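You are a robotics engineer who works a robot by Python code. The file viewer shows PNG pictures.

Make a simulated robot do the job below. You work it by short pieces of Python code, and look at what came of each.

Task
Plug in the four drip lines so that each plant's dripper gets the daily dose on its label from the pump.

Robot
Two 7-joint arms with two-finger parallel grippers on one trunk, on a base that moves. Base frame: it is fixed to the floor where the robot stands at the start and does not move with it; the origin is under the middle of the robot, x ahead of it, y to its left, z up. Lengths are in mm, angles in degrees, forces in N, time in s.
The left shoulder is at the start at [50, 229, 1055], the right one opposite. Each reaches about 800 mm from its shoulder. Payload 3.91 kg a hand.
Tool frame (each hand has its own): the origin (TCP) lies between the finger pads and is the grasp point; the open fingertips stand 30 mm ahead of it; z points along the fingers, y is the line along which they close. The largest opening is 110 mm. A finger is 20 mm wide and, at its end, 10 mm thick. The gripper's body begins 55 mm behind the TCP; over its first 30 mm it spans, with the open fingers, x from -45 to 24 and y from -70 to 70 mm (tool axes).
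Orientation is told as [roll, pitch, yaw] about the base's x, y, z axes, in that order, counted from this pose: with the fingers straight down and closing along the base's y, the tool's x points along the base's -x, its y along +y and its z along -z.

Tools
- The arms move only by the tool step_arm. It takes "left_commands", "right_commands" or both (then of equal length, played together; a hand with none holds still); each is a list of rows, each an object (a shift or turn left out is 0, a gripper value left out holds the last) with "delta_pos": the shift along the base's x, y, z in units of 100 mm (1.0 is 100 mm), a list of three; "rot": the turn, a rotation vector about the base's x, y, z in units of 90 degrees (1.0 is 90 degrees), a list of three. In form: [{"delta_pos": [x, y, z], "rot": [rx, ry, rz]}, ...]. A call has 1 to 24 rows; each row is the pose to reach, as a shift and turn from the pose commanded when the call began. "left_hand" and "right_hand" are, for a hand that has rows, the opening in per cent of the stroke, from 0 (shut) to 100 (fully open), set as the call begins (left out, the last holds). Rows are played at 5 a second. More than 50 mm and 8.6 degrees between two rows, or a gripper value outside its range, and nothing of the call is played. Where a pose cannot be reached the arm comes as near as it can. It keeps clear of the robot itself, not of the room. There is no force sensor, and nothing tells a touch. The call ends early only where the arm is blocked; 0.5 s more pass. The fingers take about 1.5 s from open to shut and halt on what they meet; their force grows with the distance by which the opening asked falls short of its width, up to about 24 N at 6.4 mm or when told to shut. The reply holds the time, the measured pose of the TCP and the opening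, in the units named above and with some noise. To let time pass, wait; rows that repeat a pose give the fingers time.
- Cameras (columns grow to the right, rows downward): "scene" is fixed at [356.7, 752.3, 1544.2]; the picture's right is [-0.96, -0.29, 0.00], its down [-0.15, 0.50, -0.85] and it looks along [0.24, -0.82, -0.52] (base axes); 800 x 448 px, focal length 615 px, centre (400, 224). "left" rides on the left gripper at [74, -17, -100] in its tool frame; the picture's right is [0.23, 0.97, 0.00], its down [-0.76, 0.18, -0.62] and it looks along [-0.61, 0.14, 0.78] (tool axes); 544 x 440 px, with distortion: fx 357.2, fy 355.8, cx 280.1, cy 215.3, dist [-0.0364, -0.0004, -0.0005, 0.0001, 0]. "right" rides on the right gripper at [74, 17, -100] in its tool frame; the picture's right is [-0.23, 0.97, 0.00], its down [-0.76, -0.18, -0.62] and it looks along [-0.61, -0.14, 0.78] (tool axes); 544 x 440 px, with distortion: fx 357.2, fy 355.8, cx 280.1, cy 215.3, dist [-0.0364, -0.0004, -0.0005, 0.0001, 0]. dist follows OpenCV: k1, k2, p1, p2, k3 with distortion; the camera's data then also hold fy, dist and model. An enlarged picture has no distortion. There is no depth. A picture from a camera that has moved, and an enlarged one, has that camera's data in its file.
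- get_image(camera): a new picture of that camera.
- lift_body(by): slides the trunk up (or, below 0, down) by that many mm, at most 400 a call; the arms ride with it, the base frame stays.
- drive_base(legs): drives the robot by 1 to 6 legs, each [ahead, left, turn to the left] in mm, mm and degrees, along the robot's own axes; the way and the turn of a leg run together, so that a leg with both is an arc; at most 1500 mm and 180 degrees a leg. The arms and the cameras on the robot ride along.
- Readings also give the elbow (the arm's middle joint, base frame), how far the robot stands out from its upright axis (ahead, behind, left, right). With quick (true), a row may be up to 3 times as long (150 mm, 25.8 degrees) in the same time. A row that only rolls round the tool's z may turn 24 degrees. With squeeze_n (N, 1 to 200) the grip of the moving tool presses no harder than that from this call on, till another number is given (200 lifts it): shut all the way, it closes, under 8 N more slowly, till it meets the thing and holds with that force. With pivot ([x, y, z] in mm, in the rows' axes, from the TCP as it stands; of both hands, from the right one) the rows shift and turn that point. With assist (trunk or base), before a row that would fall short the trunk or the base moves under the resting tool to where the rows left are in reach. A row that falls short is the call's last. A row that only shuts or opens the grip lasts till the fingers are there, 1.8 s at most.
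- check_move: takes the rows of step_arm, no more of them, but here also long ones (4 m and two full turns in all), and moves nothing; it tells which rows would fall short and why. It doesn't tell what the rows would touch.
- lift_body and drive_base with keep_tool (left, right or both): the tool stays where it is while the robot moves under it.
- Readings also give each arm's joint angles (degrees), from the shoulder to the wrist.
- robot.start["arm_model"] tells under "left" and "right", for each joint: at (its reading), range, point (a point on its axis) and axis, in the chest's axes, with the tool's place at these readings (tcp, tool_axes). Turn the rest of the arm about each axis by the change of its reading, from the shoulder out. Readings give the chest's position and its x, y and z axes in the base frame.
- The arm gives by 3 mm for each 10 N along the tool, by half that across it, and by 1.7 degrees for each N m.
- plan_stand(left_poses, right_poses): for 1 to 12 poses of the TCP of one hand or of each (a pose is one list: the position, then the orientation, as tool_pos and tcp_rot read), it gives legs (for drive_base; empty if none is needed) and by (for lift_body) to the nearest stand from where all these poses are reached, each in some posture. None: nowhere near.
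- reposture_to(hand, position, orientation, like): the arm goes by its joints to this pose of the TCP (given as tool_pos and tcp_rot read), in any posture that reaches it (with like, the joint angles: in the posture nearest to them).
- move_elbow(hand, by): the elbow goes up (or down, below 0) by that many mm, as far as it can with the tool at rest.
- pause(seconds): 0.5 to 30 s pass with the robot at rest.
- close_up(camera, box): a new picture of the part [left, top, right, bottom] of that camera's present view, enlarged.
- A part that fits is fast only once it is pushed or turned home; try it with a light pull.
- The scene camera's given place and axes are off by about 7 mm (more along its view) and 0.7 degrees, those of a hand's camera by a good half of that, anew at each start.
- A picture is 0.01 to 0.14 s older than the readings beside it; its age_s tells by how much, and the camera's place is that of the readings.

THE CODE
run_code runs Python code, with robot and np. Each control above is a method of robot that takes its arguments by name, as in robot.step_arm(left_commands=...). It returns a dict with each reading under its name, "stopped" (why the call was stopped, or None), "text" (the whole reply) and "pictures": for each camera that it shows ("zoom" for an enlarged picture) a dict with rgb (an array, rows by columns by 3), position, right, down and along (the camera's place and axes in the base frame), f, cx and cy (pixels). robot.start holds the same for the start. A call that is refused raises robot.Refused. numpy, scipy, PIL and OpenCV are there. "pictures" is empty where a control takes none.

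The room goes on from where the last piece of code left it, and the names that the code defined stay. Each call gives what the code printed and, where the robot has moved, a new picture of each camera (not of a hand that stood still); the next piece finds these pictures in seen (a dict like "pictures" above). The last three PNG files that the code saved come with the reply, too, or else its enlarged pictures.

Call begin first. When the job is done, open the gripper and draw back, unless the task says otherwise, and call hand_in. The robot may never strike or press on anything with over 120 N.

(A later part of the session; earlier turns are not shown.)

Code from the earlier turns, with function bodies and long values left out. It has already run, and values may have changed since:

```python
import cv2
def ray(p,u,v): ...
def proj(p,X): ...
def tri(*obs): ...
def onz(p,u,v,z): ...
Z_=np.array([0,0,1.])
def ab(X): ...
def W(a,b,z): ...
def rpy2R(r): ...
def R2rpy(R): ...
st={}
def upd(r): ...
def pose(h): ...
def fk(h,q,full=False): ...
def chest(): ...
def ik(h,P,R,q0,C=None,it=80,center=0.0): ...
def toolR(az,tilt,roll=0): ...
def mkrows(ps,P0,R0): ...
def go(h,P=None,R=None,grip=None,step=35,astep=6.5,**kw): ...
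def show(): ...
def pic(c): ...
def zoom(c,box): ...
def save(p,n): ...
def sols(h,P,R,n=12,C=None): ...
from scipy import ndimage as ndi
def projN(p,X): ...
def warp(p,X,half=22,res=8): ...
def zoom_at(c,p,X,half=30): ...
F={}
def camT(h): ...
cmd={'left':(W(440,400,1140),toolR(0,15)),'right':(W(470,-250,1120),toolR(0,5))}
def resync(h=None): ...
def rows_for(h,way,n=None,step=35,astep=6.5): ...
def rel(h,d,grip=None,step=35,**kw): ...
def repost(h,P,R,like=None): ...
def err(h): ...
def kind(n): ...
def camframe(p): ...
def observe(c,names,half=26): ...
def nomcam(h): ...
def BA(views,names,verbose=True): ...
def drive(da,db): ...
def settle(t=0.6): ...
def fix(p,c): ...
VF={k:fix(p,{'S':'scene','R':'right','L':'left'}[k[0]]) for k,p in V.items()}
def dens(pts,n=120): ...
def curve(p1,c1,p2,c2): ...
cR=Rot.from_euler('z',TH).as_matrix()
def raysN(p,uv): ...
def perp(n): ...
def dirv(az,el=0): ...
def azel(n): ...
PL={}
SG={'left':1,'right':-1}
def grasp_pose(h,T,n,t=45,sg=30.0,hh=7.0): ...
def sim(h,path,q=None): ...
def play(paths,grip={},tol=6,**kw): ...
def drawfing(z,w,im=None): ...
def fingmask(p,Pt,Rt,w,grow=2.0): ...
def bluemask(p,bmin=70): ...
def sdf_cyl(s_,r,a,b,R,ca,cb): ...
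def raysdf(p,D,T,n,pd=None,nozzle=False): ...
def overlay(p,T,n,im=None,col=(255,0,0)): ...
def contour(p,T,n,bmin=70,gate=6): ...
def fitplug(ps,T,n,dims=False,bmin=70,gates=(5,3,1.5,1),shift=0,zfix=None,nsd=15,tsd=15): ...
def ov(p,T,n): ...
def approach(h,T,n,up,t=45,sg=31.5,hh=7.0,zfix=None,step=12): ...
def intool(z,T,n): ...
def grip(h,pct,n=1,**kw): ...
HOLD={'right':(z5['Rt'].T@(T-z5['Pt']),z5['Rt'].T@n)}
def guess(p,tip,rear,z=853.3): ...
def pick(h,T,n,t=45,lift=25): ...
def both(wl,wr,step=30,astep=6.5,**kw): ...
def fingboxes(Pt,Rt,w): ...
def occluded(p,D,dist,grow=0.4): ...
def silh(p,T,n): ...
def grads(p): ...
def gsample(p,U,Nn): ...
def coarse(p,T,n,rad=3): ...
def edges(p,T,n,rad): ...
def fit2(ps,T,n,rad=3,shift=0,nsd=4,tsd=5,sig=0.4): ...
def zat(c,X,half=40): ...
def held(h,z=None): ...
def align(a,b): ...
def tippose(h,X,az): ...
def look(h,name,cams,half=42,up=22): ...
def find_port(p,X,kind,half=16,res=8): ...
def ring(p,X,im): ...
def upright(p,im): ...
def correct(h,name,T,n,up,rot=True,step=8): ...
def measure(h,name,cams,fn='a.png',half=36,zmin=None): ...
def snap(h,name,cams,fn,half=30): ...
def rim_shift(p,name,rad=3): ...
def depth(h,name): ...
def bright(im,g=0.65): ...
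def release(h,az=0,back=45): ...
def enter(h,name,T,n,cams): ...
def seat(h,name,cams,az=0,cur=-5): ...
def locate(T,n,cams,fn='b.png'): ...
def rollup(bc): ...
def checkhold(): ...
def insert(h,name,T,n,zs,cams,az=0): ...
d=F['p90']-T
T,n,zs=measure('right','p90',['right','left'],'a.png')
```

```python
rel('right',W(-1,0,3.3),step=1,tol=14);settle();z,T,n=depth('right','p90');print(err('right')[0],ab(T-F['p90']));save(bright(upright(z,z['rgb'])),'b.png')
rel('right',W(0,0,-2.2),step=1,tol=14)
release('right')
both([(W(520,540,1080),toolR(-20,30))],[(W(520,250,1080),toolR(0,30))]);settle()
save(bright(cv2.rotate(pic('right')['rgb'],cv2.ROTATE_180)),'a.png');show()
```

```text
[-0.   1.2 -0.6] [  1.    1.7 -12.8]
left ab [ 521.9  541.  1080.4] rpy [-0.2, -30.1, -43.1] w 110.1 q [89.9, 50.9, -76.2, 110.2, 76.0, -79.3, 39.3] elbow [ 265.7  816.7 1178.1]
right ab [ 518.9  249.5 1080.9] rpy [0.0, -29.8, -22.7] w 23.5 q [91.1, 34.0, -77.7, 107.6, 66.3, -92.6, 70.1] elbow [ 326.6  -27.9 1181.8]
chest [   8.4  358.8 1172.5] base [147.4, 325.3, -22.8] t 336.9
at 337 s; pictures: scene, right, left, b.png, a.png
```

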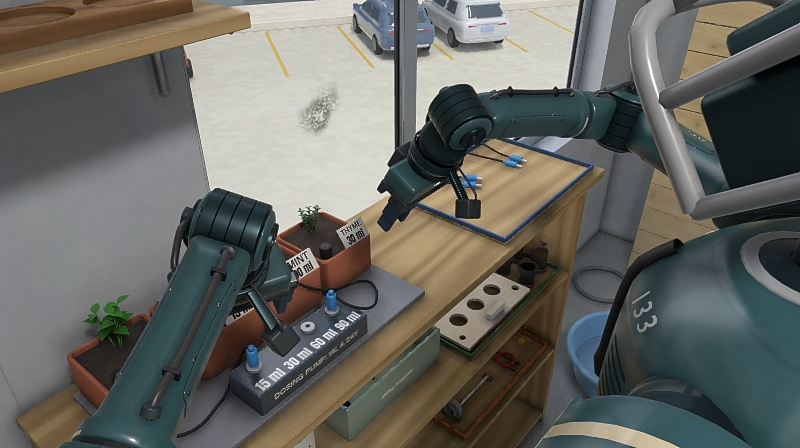

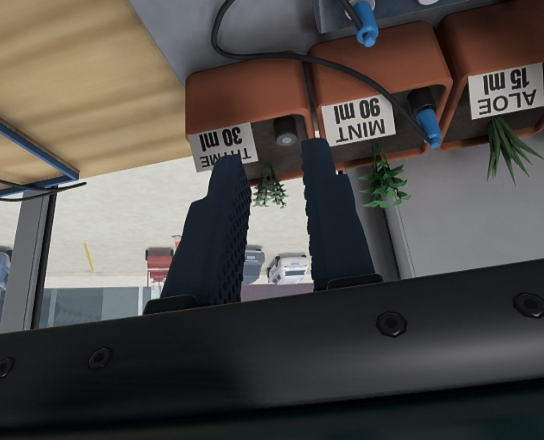

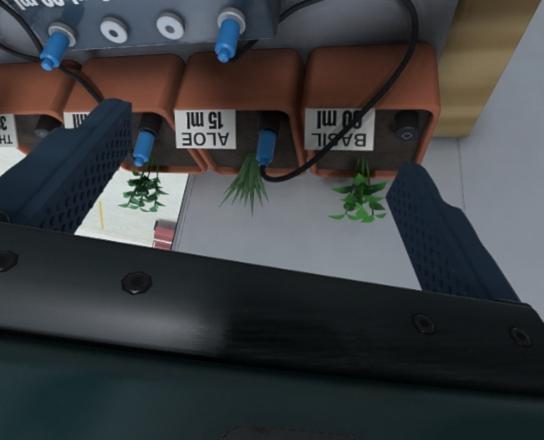

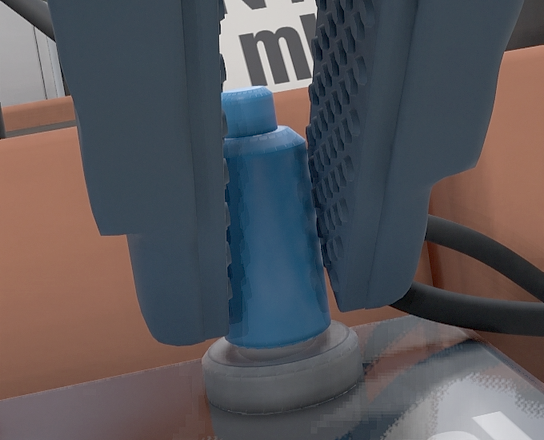

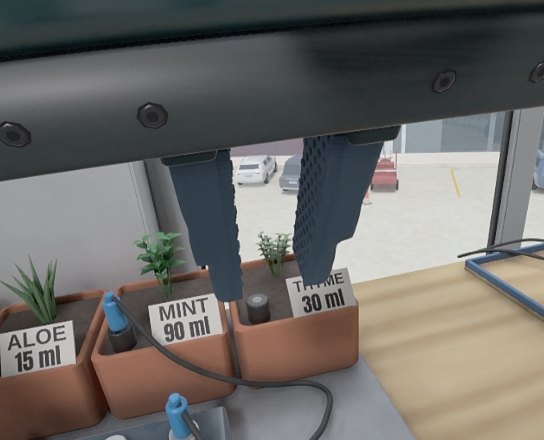

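```python
def vline(obs):
    A=[];b=[]
    for p,u,v in obs:
        o,d=ray(p,u,v);nn=np.array([-d[1],d[0]]);nn/=np.linalg.norm(nn);A.append(nn);b.append(nn@o[:2])
    x=np.linalg.lstsq(np.array(A),np.array(b),rcond=None)[0];return ab(np.r_[x,0]),np.array(A)@x-b
print('post front, b- edge',vline([(VF['Sz2'],238,100),(VF['R3z'],291,420),(VF['L2z'],187,408)]))
print('post front, b+ edge',vline([(VF['Sz2'],207,100),(VF['R3z'],348,400),(VF['L2z'],228,408)]))
print('sill',[ab(onz(VF['R2'],u,v,z)) for u,v in[(100,258),(215,232)] for z in(700,800)])
for base in [(100,-300,1280),(170,-300,1280),(170,-300,1200)]:
    C=(W(*base),cR);print('BASE',base)
    for t in(35,45):
      for h,tip,az in [('right',(696.6,-266,853),-150),('left',(679.6,-238.7,853),-150),('right',(661.6,-410.5,853),-172),('left',(658.2,-380,853),-172)]:
        P,R=grasp_pose(h,W(*tip),dirv(az),t)
        q0=[90,30,-90,90,90,-90,40];q,e,ea,m=ik(h,P,R,q0,C=C,center=0.3);pts=fk(h,q,True)[2]
        print(t,h,az,q.round(),round(e),round(m),'elbow',ab(cR@pts[3]+C[0]).round(),'wrist',ab(cR@pts[5]+C[0]).round())
```

```text
post front, b- edge (array([ 918.3, -299.6,    0. ]), array([-0.3, -0.7,  1. ]))
post front, b+ edge (array([ 914.2, -248.8,    0. ]), array([-0.8, -1.8,  2.4]))
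sill [array([ 796.8, -923.2,  700. ]), array([ 713.3, -830.7,  800. ]), array([ 775.6, -602.9,  700. ]), array([ 695.4, -560.1,  800. ])]
BASE (100, -300, 1280)
35 right -150 [  74.  -15.  -95.   21.   89. -101.    8.] 162 8 elbow [ 432. -432. 1195.] wrist [ 675. -272. 1115.]
35 left -150 [ 68.   3. -80.  21. 100. -93.  46.] 91 19 elbow [ 439.  -76. 1166.] wrist [ 714. -150. 1071.]
35 right -172 [  71.   -1.  -90.   21.   91. -101.   15.] 95 14 elbow [ 442. -505. 1178.] wrist [ 712. -411. 1084.]
35 left -172 [ 69. -12. -86.  21.  98. -95.  41.] 133 11 elbow [ 430. -154. 1175.] wrist [ 678. -301. 1088.]
45 right -150 [  75.  -15.  -96.   21.   92. -109.    9.] 192 6 elbow [ 434. -431. 1202.] wrist [ 678. -272. 1127.]
45 left -150 [ 68.   4. -79.  21. 105. -99.  46.] 117 16 elbow [ 439.  -66. 1165.] wrist [ 716. -132. 1070.]
45 right -172 [  72.   -1.  -91.   21.   95. -109.   16.] 127 6 elbow [ 444. -506. 1182.] wrist [ 715. -413. 1091.]
45 left -172 [  69.  -10.  -84.   21.  103. -101.   42.] 159 13 elbow [ 433. -147. 1176.] wrist [ 685. -287. 1090.]
BASE (170, -300, 1280)
35 right -150 [  71.  -15.  -95.   21.   88. -102.   11.] 115 8 elbow [ 498. -431. 1182.] wrist [ 735. -271. 1091.]
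35 left -150 [ 64.   2. -75.  21.  93. -94.  47.] 33 19 elbow [ 502.  -81. 1151.] wrist [ 774. -159. 1047.]
35 right -172 [  67.   -2.  -86.   21.   86. -102.   16.] 40 13 elbow [ 505. -499. 1161.] wrist [ 769. -400. 1055.]
35 left -172 [ 66. -14. -85.  21.  95. -95.  43.] 80 9 elbow [ 492. -165. 1163.] wrist [ 731. -321. 1068.]
45 right -150 [  72.  -15.  -96.   21.   92. -110.   11.] 145 5 elbow [ 500. -431. 1188.] wrist [ 739. -271. 1100.]
45 left -150 [ 64.   4. -77.  21. 102. -99.  46.] 61 16 elbow [ 502.  -70. 1150.] wrist [ 775. -139. 1043.]
45 right -172 [  68.   -2.  -90.   21.   93. -109.   17.] 72 6 elbow [ 507. -501. 1165.] wrist [ 771. -403. 1059.]
45 left -172 [  67.  -12.  -84.   21.  102. -101.   43.] 107 11 elbow [ 495. -157. 1163.] wrist [ 738. -305. 1067.]
BASE (170, -300, 1200)
35 right -150 [  78.  -15.  -93.   21.   90. -109.   11.] 97 6 elbow [ 507. -430. 1136.] wrist [ 755. -269. 1077.]
35 left -150 [  71.   -0.  -67.   19.   88. -102.   48.] 9 13 elbow [ 515.  -91. 1104.] wrist [ 799. -163. 1036.]
35 right -172 [  73.   -2.  -84.   21.   87. -110.   17.] 17 5 elbow [ 517. -496. 1113.] wrist [ 790. -395. 1042.]
35 left -172 [  73.  -15.  -82.   21.   97. -101.   45.] 57 8 elbow [ 503. -169. 1117.] wrist [ 751. -328. 1055.]
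45 right -150 [  79.  -15.  -94.   21.   94. -115.   12.] 122 0 elbow [ 508. -430. 1140.] wrist [ 756. -270. 1083.]
45 left -150 [  70.    3.  -73.   21.  101. -106.   49.] 36 9 elbow [ 514.  -72. 1101.] wrist [ 798. -142. 1028.]
45 right -172 [  74.   -2.  -89.   21.   95. -115.   18.] 44 0 elbow [ 518. -498. 1117.] wrist [ 791. -398. 1042.]
45 left -172 [  73.  -13.  -82.   21.  104. -107.   46.] 84 8 elbow [ 505. -161. 1115.] wrist [ 756. -313. 1051.]
at 337 s; pictures: none, as the robot has not moved
```

```python
def grasp_pose(h,T,n,t=45,sg=31.5,hh=7.0):
    R=toolR(azel(n)[0],t,180*SG[h])
    if t<10: return T-n*28-Z_*(hh-1)-R@np.array([0,0,30.]),R
    return T-n*sg-Z_*hh-R@np.array([-10,0,30.]),R
both([(W(480,500,1060),toolR(0,20))],[(W(480,230,1060),toolR(0,20))],grip={'left':20,'right':20})
drive(0,-580);drive(150,0);show()
for h,tip,az in [('right',(696.6,-266,853),-150),('left',(679.6,-238.7,853),-150),('right',(661.6,-410.5,853),-172),('left',(658.2,-380,853),-172)]:
    P,R=grasp_pose(h,W(*tip),dirv(az),0);print(h,ab(P),sim(h,rows_for(h,[(P+Z_*35,R),(P,R)])))
```

```text
left ab [ 628.3  -93.4 1059.4] rpy [0.0, -20.2, -23.7] w 21.6 q [91.1, 40.3, -78.9, 111.9, 76.0, -93.9, 69.5] elbow [ 458.1  179.9 1181.4]
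right ab [ 622.  -363.9 1061.4] rpy [0.0, -19.9, -23.6] w 22.4 q [88.9, 38.1, -75.9, 111.7, 75.0, -96.7, 70.7] elbow [ 457.5 -638.4 1172. ]
chest [ 151.2 -230.3 1171.6] base [51.6, -273.7, -23.4] t 346.3
right [ 720.8 -252.   877. ] ('err', np.float64(0.0), 'worst', (22, array([ 90.,  35., -80., 106.,  76., -93.,  65.])), 'end', array([ 79.,   2., -91.,  49.,  83., -82.,  17.]))
left [ 703.8 -224.7  877. ] ('err', np.float64(0.0), 'worst', (23, array([ 91.,  36., -83., 106.,  77., -92.,  74.])), 'end', array([ 79.,   4., -91.,  56.,  82., -82.,  83.]))
right [ 689.3 -406.6  877. ] ('err', np.float64(0.0), 'worst', (22, array([ 88.,  39., -80., 107.,  77., -93.,  65.])), 'end', array([ 78.,  31., -90.,  76.,  81., -82.,  38.]))
left [ 685.9 -376.1  877. ] ('err', np.float64(94.9), 'worst', (0, array([ 82., -23., -89.,  13.,  84., -84.,  52.])), 'end', array([ 78., -23., -89.,  11.,  81., -81.,  51.]))
at 346 s; pictures: scene, right, left
```

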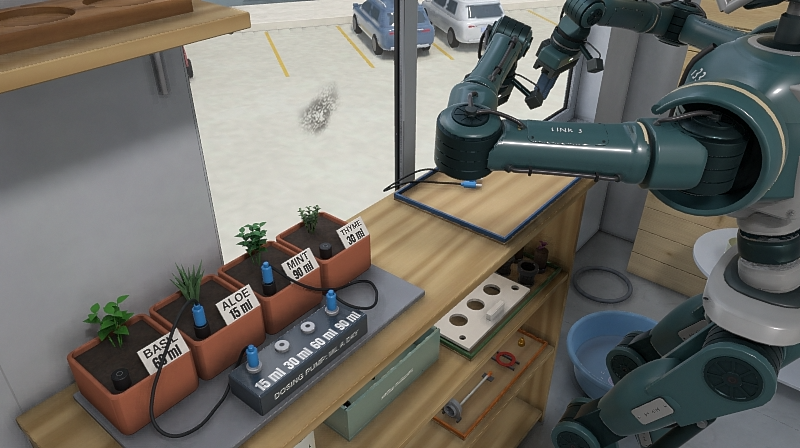

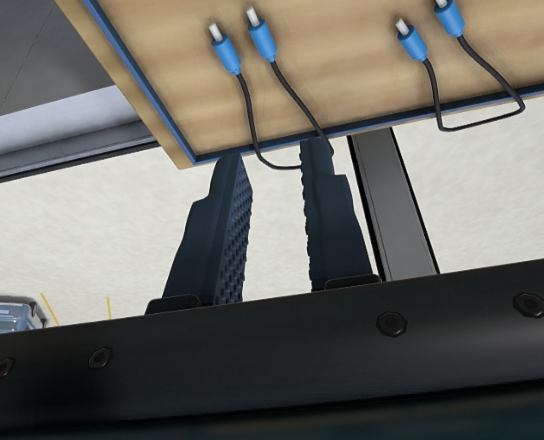

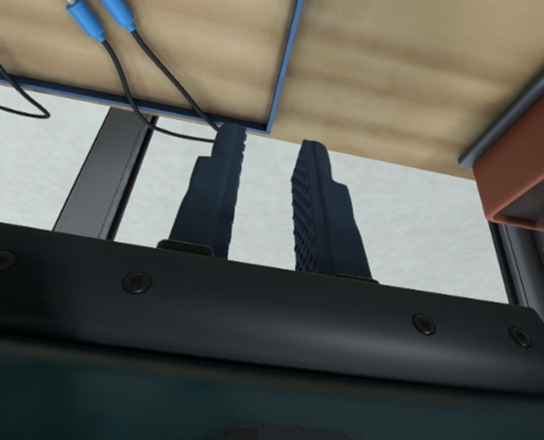

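```python
both([(W(660,-220,980),toolR(25,5))],[(W(640,-470,1020),toolR(20,10))],step=25);settle()
PL['C1']=locate(W(679.6,-238.7,853.3),dirv(-150),['left','right'],'b.png')
PL['C2']=locate(W(696.6,-266,853.3),dirv(-150),['left','right'],'c.png')
```

```text
located [ 679.2 -238.5  853.8] (-148.9, 0.2) 0.04 [array([-0.2, -0. , -0. ]), array([0.2, 0. , 0. ])]
located [ 695.7 -266.4  854.1] (-149.3, 0.2) 0.04 [array([-0.1,  0.1, -0.1]), array([ 0.1, -0.1,  0.1])]
at 349 s; pictures: scene, right, left, b.png, c.png
```

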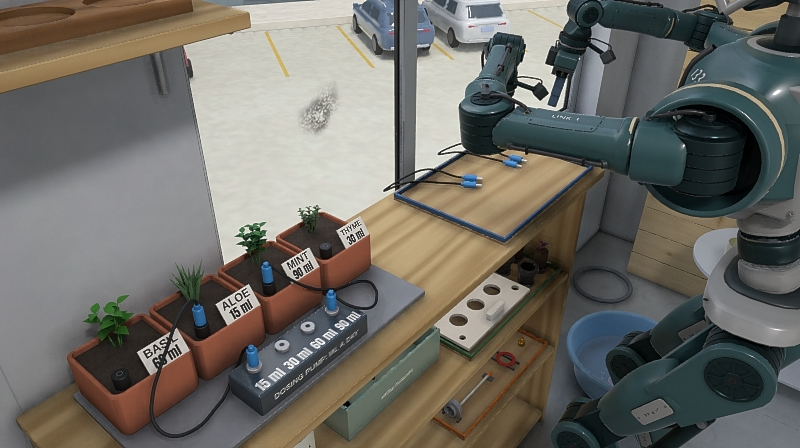

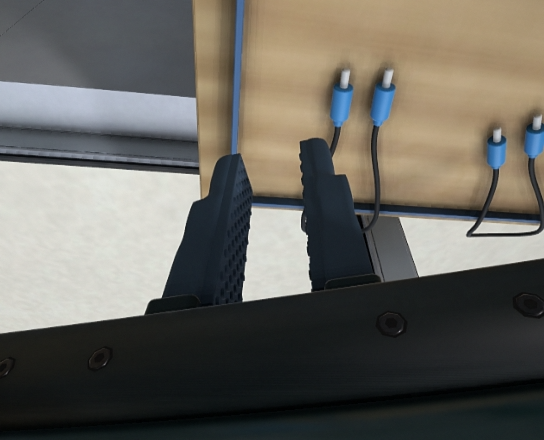

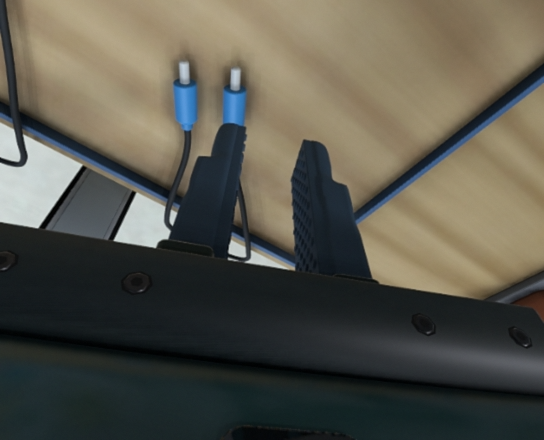

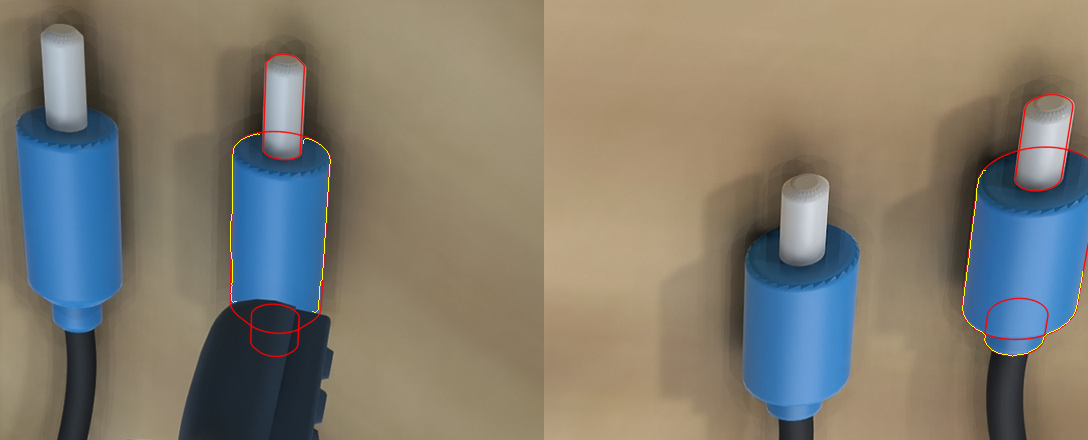

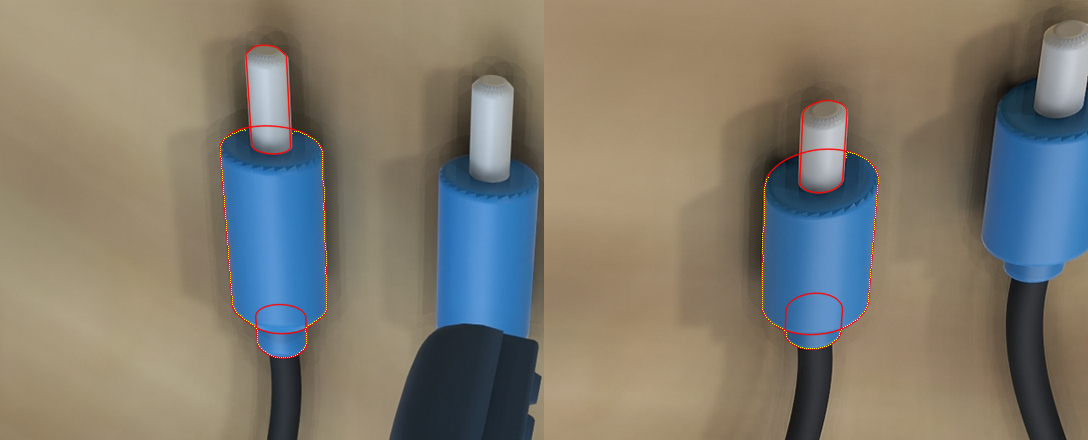

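```python
def pick_top(h,T,n,lift=25,fn='a.png'):
    P,R=grasp_pose(h,T,n,0)
    if not go(h,P+Z_*30,R,step=25):return False
    settle();z=zat(h,T-n*25,36);T1,n1,e,_=fitplug([z],T,n,zfix=853.3,nsd=6);print('plug',ab(T1),azel(n1),e);i1=ov(z,T1,n1)
    P,R=grasp_pose(h,T1,n1,0);d=P-z['Pt'];print('move',ab(d))
    if e>0.15 or np.linalg.norm(d[:2])>7:save(i1,fn);return False
    play({h:rows_for(h,[(cmd[h][0]+d+Z_*20,R@z['Rt'].T@cmd[h][1]),(cmd[h][0]+d,None)],step=6)});settle()
    z=zat(h,T1-n1*25,36);T2,n2,e,_=fitplug([z],T1,n1,nsd=3);print(intool(z,T2,n2),e,err(h));i2=ov(z,T2,n2)
    c=z['Rt'].T@(T2-n2*28-z['Pt'])
    if abs(c[1])>2.8:save(np.hstack([i1,i2]),fn);return False
    grip(h,0,3);settle();rel(h,[0,0,lift],step=6);settle()
    HOLD[h]=(z['Rt'].T@(T2-z['Pt'])*np.array([1,0,1]),np.array([1.,0,0]))
    z=zat(h,held(h)[0]-held(h)[1]*25,36);T3,n3,e=fit2([z],*held(h,z),nsd=2,tsd=2);print(intool(z,T3,n3),e,st[h+'_gripper_width'])
    HOLD[h]=(z['Rt'].T@(T3-z['Pt']),z['Rt'].T@n3)
    save(np.hstack([i1,i2,ov(z,T3,n3)]),fn);return 12<st[h+'_gripper_width']<15
if pick_top('left',*PL['C1']):
    go('left',W(670,-70,950),toolR(20,0),step=15,astep=4)
    go('right',W(670,-290,970),toolR(30,3),step=25);settle()
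    T,n=locate(*PL['C2'],['right'])
show()
```

```text
plug [ 679.8 -238.6  853.3] (-149.1, -0.2) 0.07
move [  2.    0.6 -31.9]
('c', array([-3. ,  0.9, 22.7]), 'tip', array([28.5,  1. , 23.4]), 'ang xz', 88.8, 'y', 0.3) 0.05 (array([-1.6, -1.7, -0.7]), array([-0. , -0.1,  0.3]))
('c', array([-2.7, -0.3, 22.4]), 'tip', array([28.8, -0.2, 22.6]), 'ang xz', 89.6, 'y', 0.3) [(106, 0.08)] 13.9
located [ 688.7 -262.2  868.2] (-156.2, -4.6) 0.28 [array([-0.,  0.,  0.])]
left ab [668.  -70.2 950.5] rpy [0.1, 0.1, -2.9] w 13.9 q [79.9, 34.5, -81.0, 87.4, 81.6, -92.8, 72.4] elbow [ 472.   156.6 1127.1]
right ab [ 670.7 -289.1  969.3] rpy [0.0, -3.2, 7.0] w 22.4 q [82.5, 19.3, -81.4, 81.4, 80.5, -92.2, 30.6] elbow [ 499.1 -546.1 1136.9]
chest [ 153.5 -229.7 1172. ] base [51.6, -273.7, -23.4] t 362.9
at 363 s; pictures: scene, right, left, a.png, b.png
```

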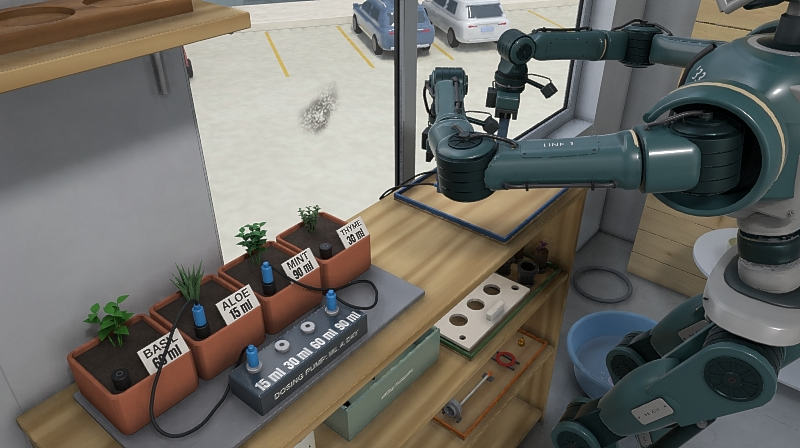

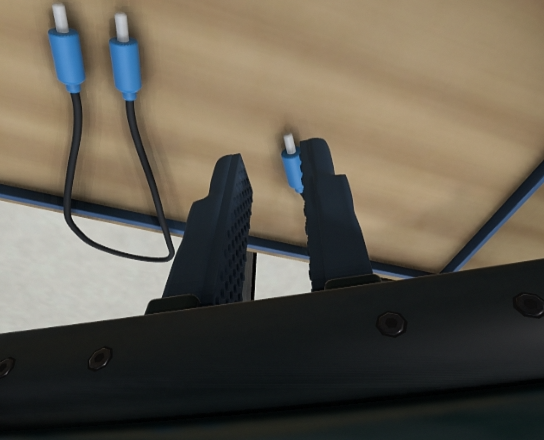

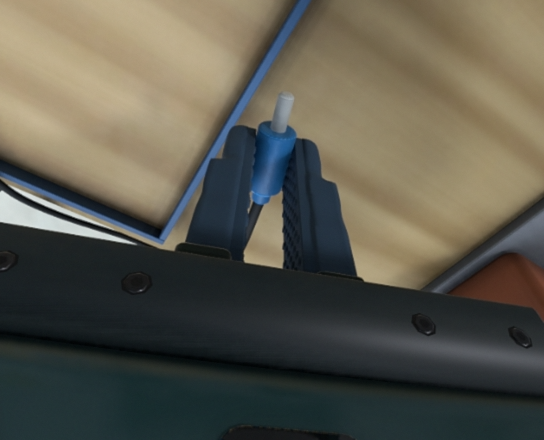

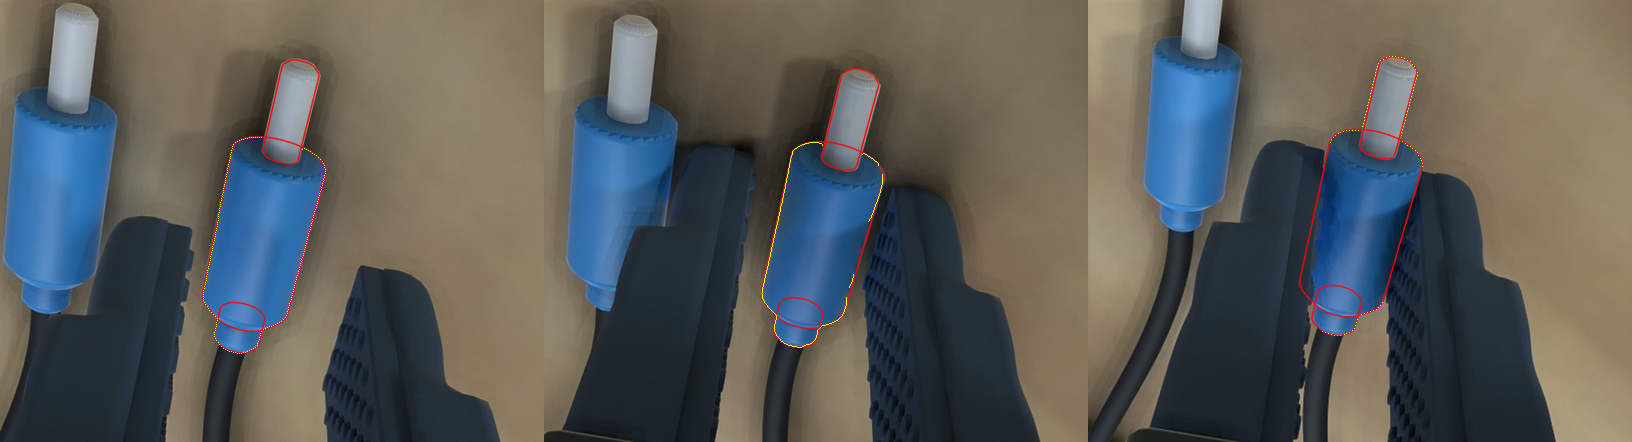

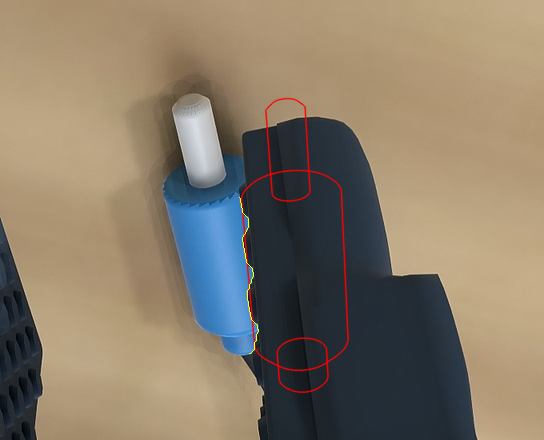

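```python
pr=fix(seen['right'],'right');tip=onz(pr,288.5,137,853.3);rear=onz(pr,301,190,853.3);n=(tip-rear)/np.linalg.norm(tip-rear);print(ab(tip),azel(n))
rel('right',W(5,12,-10));settle()
z=zat('right',tip-n*25,36);T,n,e,_=fitplug([z],tip,n,zfix=853.3);print(ab(T),azel(n),e);save(ov(z,T,n),'b.png')
if e<0.12: print(pick_top('right',T,n))
show()
```

```text
[ 702.4 -271.6  853.3] (-150.0, 0.0)
[ 700.8 -272.5  853.3] (-150.5, -0.0) 0.08
plug [ 699.2 -271.9  853.3] (-150.4, 0.1) 0.07
move [ -1.6  -0.3 -29.3]
('c', array([-3.2,  0.1, 24.6]), 'tip', array([28.3,  0.2, 24.5]), 'ang xz', 90.2, 'y', 0.1) 0.06 (array([0.7, 0.3, 0.3]), array([0.1, 0.1, 0.3]))
('c', array([-2.8, -0. , 24.2]), 'tip', array([28.7, -0.1, 24. ]), 'ang xz', 90.3, 'y', -0.1) [(96, 0.07)] 13.5
True
left ab [667.9 -70.4 950.7] rpy [-0.1, 0.0, -3.1] w 13.9 q [79.8, 34.4, -81.0, 87.4, 81.5, -92.8, 72.5] elbow [ 469.5  156.4 1125.8]
right ab [ 723.7 -258.2  902.4] rpy [0.1, 0.0, 6.7] w 13.5 q [78.8, 4.3, -84.8, 52.2, 78.6, -86.6, 17.7] elbow [ 505.2 -466.6 1114.4]
chest [ 153.3 -229.4 1172.9] base [51.6, -273.7, -23.4] t 371.7
at 372 s; pictures: scene, right, b.png, a.png
```

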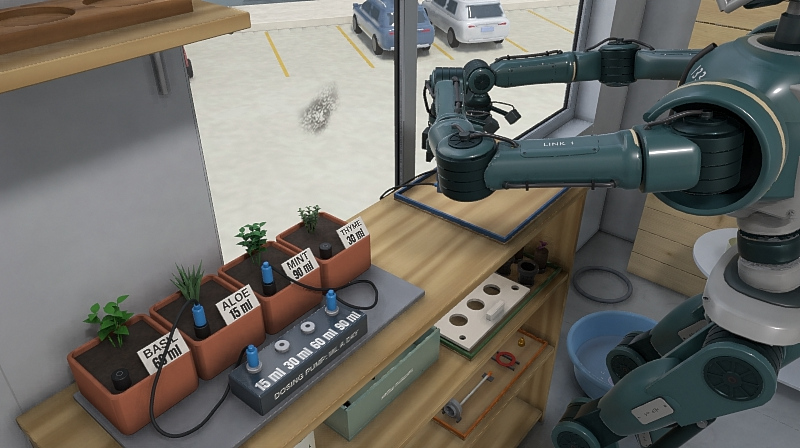

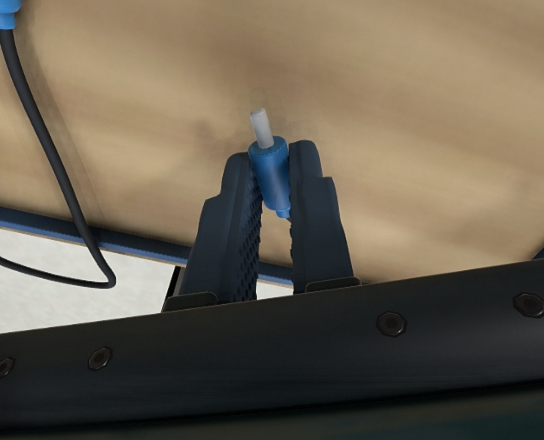

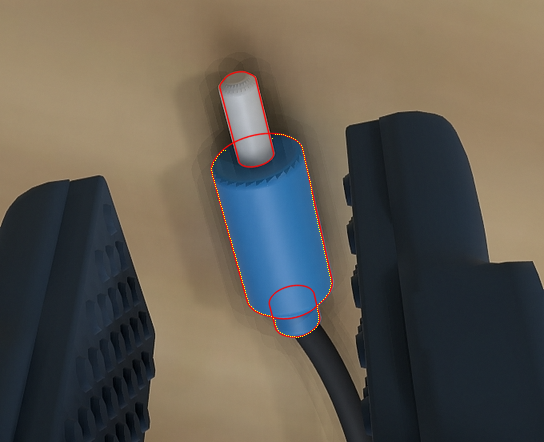

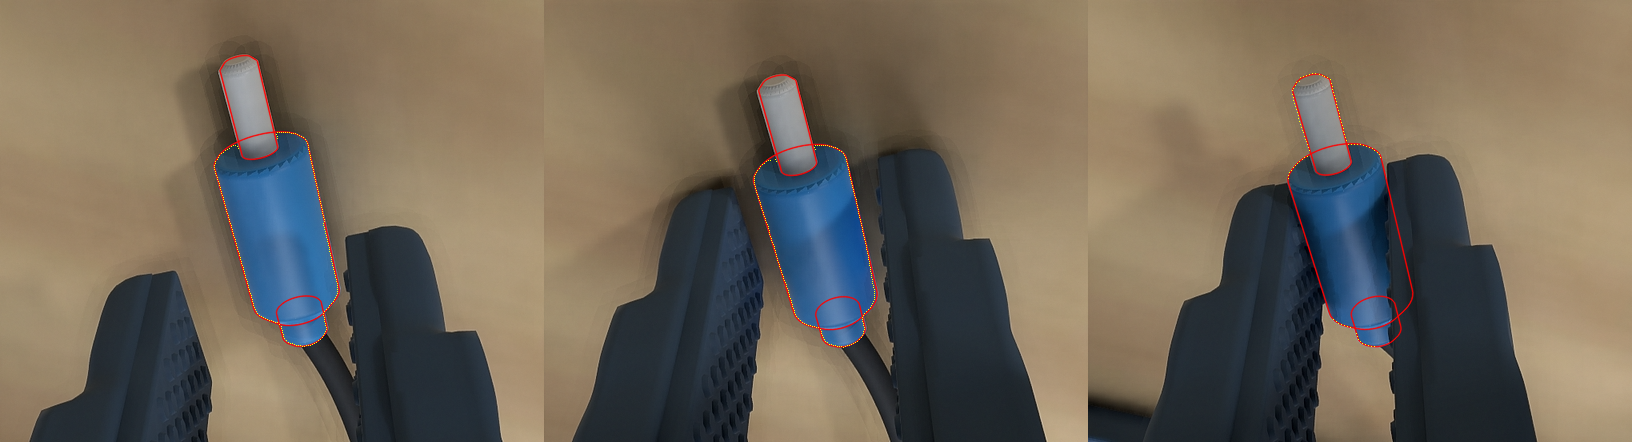

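```python
def turnaround(bl,br):
    both([(W(670,bl+30,1000),toolR(10,5)),(W(650,bl+20,1070),toolR(0,20))],[(W(690,br,990),toolR(15,5)),(W(650,br-20,1070),toolR(0,20))],step=20,astep=5)
    drive(-150,0)
    both([(W(490,bl+20,1070),toolR(0,20,90)),(W(470,bl+20,1060),toolR(0,10,180))],[(W(490,br-20,1070),toolR(0,20,-90)),(W(470,br-20,1060),toolR(0,10,-180))])
    both([(W(470,bl+5,950),toolR(-8,5,180))],[(W(470,br-5,950),toolR(8,5,-180))],step=20);settle(1)
turnaround(-125,-305);show();print(err('left'),err('right'))
```

```text
left ab [ 471.3 -119.2  951.4] rpy [0.0, 5.1, 149.2] w 13.9 q [84.7, 34.0, -90.2, 101.7, 80.6, -85.4, -119.3] elbow [ 324.7  155.2 1152.9]
right ab [ 468.3 -310.1  951.2] rpy [0.1, 5.3, 164.8] w 13.5 q [85.1, 28.0, -90.7, 99.0, 80.6, -85.4, -117.0] elbow [ 337.1 -587.5 1152.9]
chest [   5.5 -230.  1177.1] base [-81.6, -211.8, -23.7] t 387.7
(array([1.3, 0.8, 1.4]), array([-0.1, -0.1,  0.2])) (array([-1.7, -0.1,  1.2]), array([-0.2, -0.3, -0.2]))
at 388 s; pictures: scene, right, left
```

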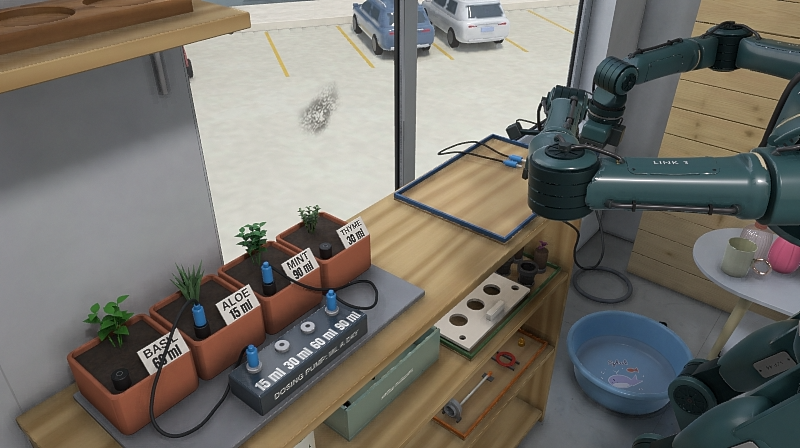

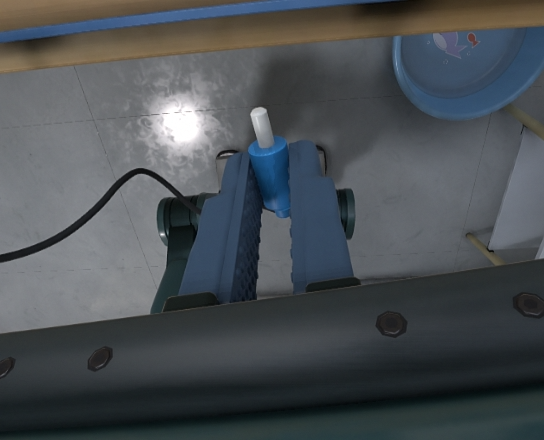

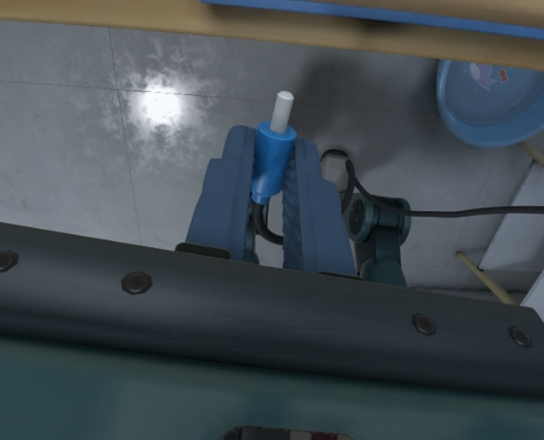

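```python
drive(50,0)
def setpose(h,a,b,az,up):
    R=toolR(az,0,180*SG[h]);t,m=HOLD[h];return W(a,b,853.3+up)-R@(t-m*28),R
def setdown(bl,br,a=625):
    both([setpose('left',a-40,bl,-8,45),setpose('left',a,bl,-8,15),setpose('left',a,bl,-8,6)],[setpose('right',a-40,br,8,45),setpose('right',a,br,8,15),setpose('right',a,br,8,6)],step=12);settle()
    d={h:853.3+0.3-(held(h)[0]-held(h)[1]*28)[2] for h in('left','right')};print(d)
    both([(cmd['left'][0]+Z_*d['left'],None)],[(cmd['right'][0]+Z_*d['right'],None)],step=3);settle()
setdown(-130,-305);print(err('left'),err('right'));show()
save(zoom('scene',[380,110,610,290]),'a.png')
```

```text
{'left': np.float64(-5.374522300615695), 'right': np.float64(-6.835866234077457)}
(array([-0.2,  1.5, -0.3]), array([ 0.3, -0.2, -0. ])) (array([-0. , -0.3,  0.9]), array([ 0.1,  0.2, -0.1]))
left ab [ 624.  -128.7  876.1] rpy [-0.3, 0.0, 149.0] w 13.9 q [78.1, 17.2, -90.5, 62.2, 81.5, -81.2, -141.8] elbow [ 404.9   70.7 1116.4]
right ab [ 624.3 -305.5  877.5] rpy [0.0, -0.2, 164.9] w 13.5 q [78.3, 11.8, -90.7, 57.5, 82.1, -81.5, -142.0] elbow [ 405.6 -505.3 1118.6]
chest [  55.1 -229.  1178.4] base [-37.4, -230.3, -23.6] t 394.9
at 395 s; pictures: scene, right, left, a.png
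```

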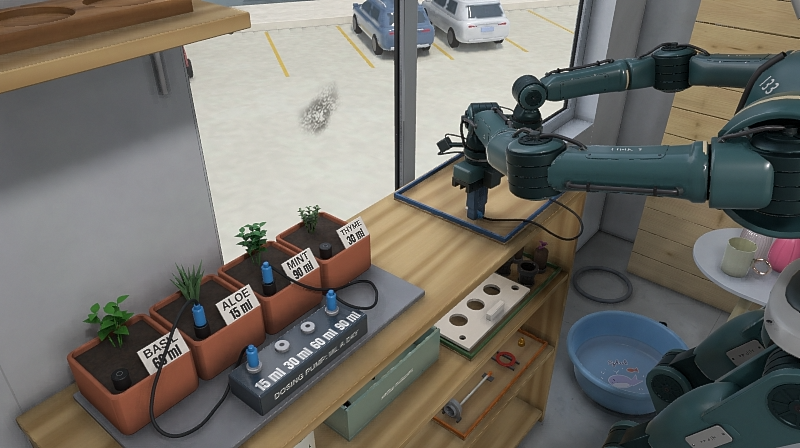

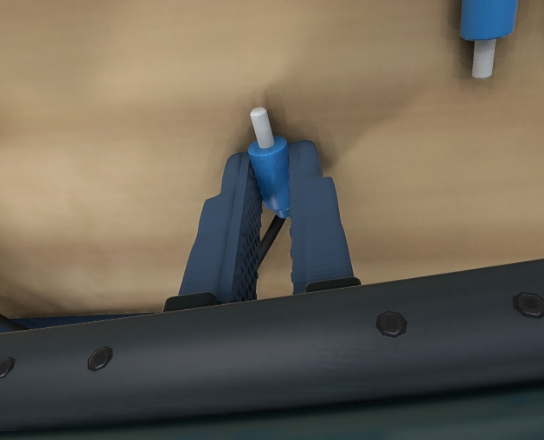

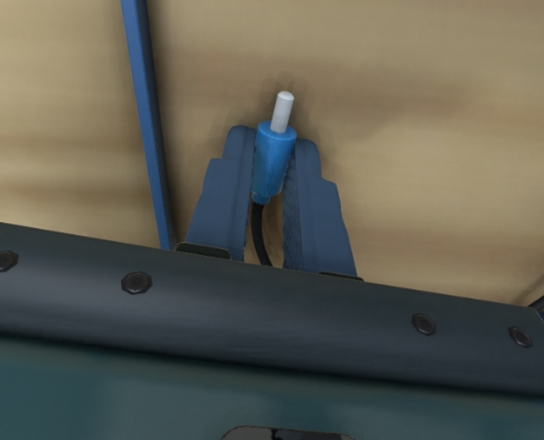

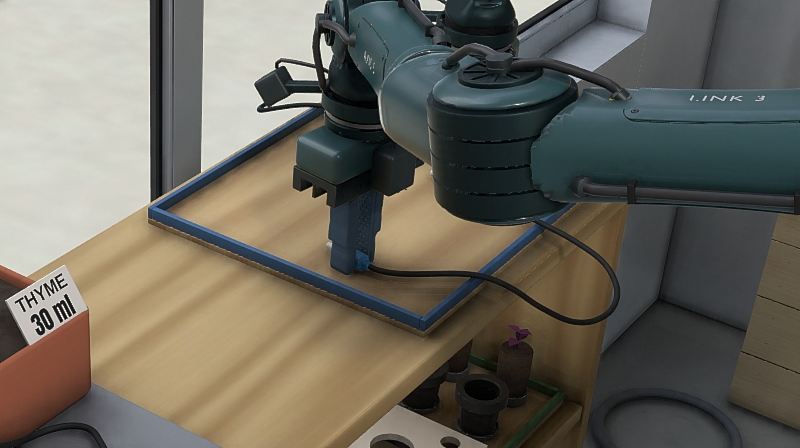

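```python
def autoguess(c,near,rad=45):
    p=fix(pic(c),c);im=p['rgb'].astype(np.float32);m=ndi.binary_opening((im[...,2]-im[...,0]>78)&(im[...,1]>90),iterations=1)
    lab,k=ndi.label(m);best=None
    for i in range(1,k+1):
        v,u=np.nonzero(lab==i)
        if len(u)<120:continue
        X=np.array([onz(p,a,b,855.) for a,b in zip(u[::5],v[::5])]);c0=X.mean(0);d=np.linalg.norm((c0-near)[:2])
        if d<rad and (best is None or d<best[0]):best=(d,X,c0)
    if best is None:return None
    d,X,c0=best;w,e=np.linalg.eigh(np.cov(X[:,:2].T));return np.r_[c0[:2],853.3],np.r_[e[:,1],0]
def letgo_tilt(h):
    T,n=held(h);grip(h,21,2);settle();rel(h,[0,0,30],step=8);HOLD.pop(h)
    T[2]=853.3;P,R=grasp_pose(h,T,n);go(h,P+Z_*45,R,step=15,astep=5);settle()
    g=autoguess(h,T-n*28)
    if g is None:print('not seen');return T,n
    c0,m=g;m=m*np.sign(m@n);T=c0+m*29;print('guess',ab(T),azel(m))
    z=zat(h,T-m*25,36);T,n,e,_=fitplug([z],T,m,zfix=853.3);print(ab(T),azel(n),e);save(ov(z,T,n),'b.png');return T,n
T,n=letgo_tilt('right')
```

```text
guess [ 656.  -295.7  853.3] (-12.2, -0.0)
[ 658.  -296.5  853.3] (-11.2, 0.0) 0.27
at 400 s; pictures: scene, right, b.png
```

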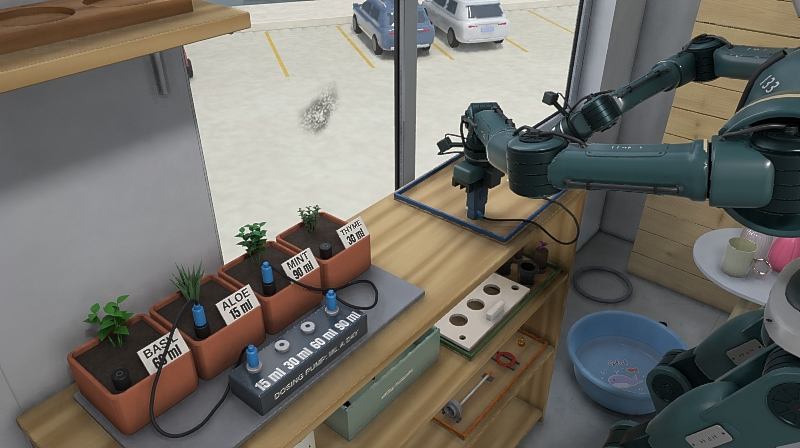

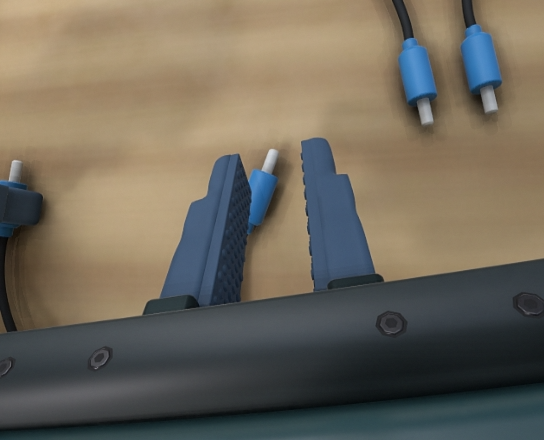

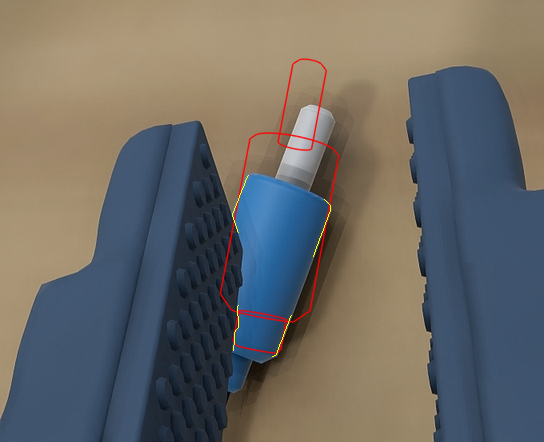

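```python
rel('left',W(0,0,25),step=10);rel('left',W(5,60,5),step=12)
go('right',W(595,-275,935),toolR(-20,45,-180),step=15);settle()
def nozguess(c,near,rad=50):
    p=fix(pic(c),c);im=cv2.GaussianBlur(p['rgb'],(0,0),0.7).astype(np.float32);d=im[...,2]-im[...,0]
    m=ndi.binary_opening((d>78)&(im[...,1]>90),iterations=1);wh=ndi.binary_opening((np.abs(d)<32)&(im.min(2)>125)&(im[...,2]>im[...,0]-12),iterations=1)
    lab,k=ndi.label(m);best=None
    for i in range(1,k+1):
        v,u=np.nonzero(lab==i)
        if len(u)<120:continue
        c0=onz(p,u.mean(),v.mean(),853.3);dd=np.linalg.norm((c0-near)[:2])
        if dd<rad and (best is None or dd<best[0]):best=(dd,i,c0)
    if best is None:return None
    lw,kw=ndi.label(wh);adj=ndi.binary_dilation(lab==best[1],iterations=6);ids=[j for j in np.unique(lw[adj]) if j]
    if not ids:return None
    j=max(ids,key=lambda j:(lw==j).sum());v,u=np.nonzero(lw==j);cn=onz(p,u.mean(),v.mean(),853.3);n=cn-best[2];n/=np.linalg.norm(n)
    return cn+n*6.3,n
def refind(h,near):
    g=nozguess(h,near)
    if g is None:print('not seen');return None
    print('guess',ab(g[0]),azel(g[1]));z=zat(h,g[0]-g[1]*25,36);T,n,e,_=fitplug([z],*g,zfix=853.3);print(ab(T),azel(n),e);save(ov(z,T,n),'b.png');return T,n,e
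g=refind('right',W(620,-285,853))
```

```text
guess [ 650.8 -299.7  853.3] (-23.5, 0.0)
[ 650.  -298.6  853.3] (-21.5, 0.1) 0.05
at 405 s; pictures: scene, right, left, b.png
```

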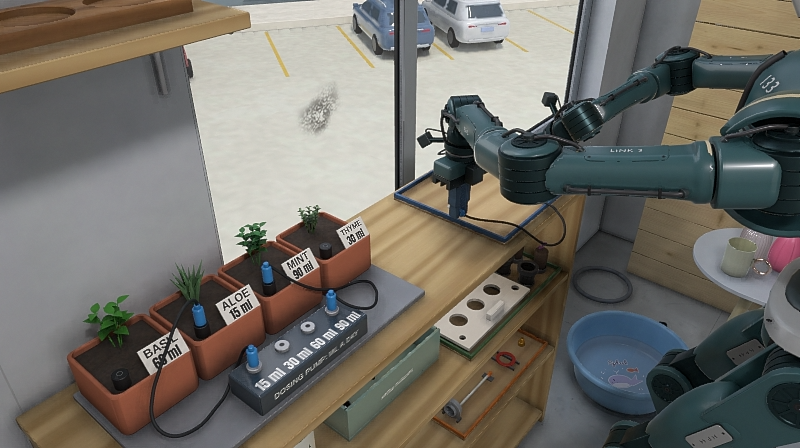

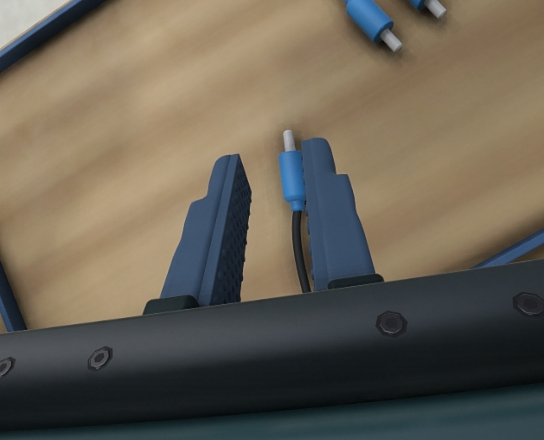

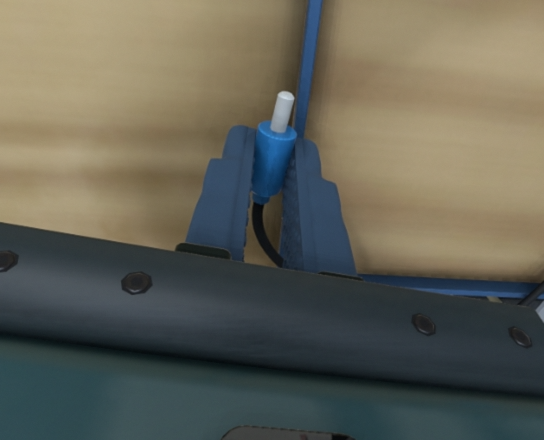

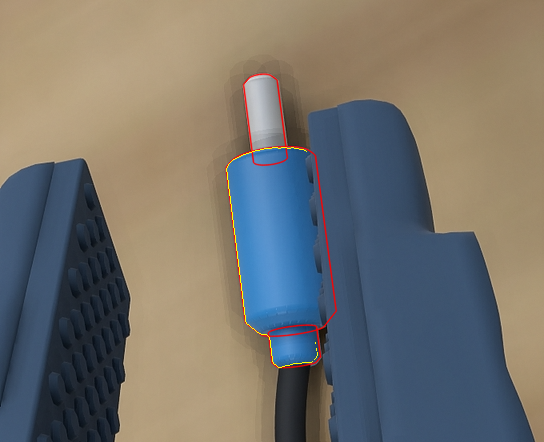

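```python
T,n,_=g;P,R=grasp_pose('right',T,n);go('right',P+Z_*32,R,step=15);settle()
T,n=pick('right',T,n)
if 12<st['right_gripper_width']<15:
    go('right',W(600,-350,925),toolR(5,45,-180),step=12,astep=4)
    play({'left':rows_for('left',[setpose('left',630,-140,-15,30),setpose('left',630,-140,-15,6)],step=12)});settle()
    d=853.6-(held('left')[0]-held('left')[1]*28)[2];rel('left',Z_*d,step=3);settle()
    T,n=held('left');grip('left',21,2);settle();rel('left',[0,0,30],step=8);HOLD.pop('left')
    T[2]=853.3;P,R=grasp_pose('left',T,n);go('left',P+Z_*60,R,step=15,astep=5);settle()
    g=refind('left',T-n*28)
```

```text
plug [ 650.3 -298.7  852.9] (-21.3, -0.1) 0.04 334 move [ -0.4   1.4 -24.2]
plug [ 648.9 -298.6  852.7] (-21.0, -0.9) 0.04 334 move [-1.5 -0.8 -8.9]
('c', array([-5. ,  0.4, 25.4]), 'tip', array([17.1,  0.5, 47.8]), 'ang xz', 44.6, 'y', 0.2) 0.05 (array([ 0.1, -0.3,  2. ]), array([0.1, 0. , 0.3]))
('c', array([-5.3, -0.2, 25.8]), 'tip', array([16.8, -0. , 48.2]), 'ang xz', 44.8, 'y', 0.3) 0.04 13.6
not seen
at 425 s; pictures: scene, right, left, a.png
```

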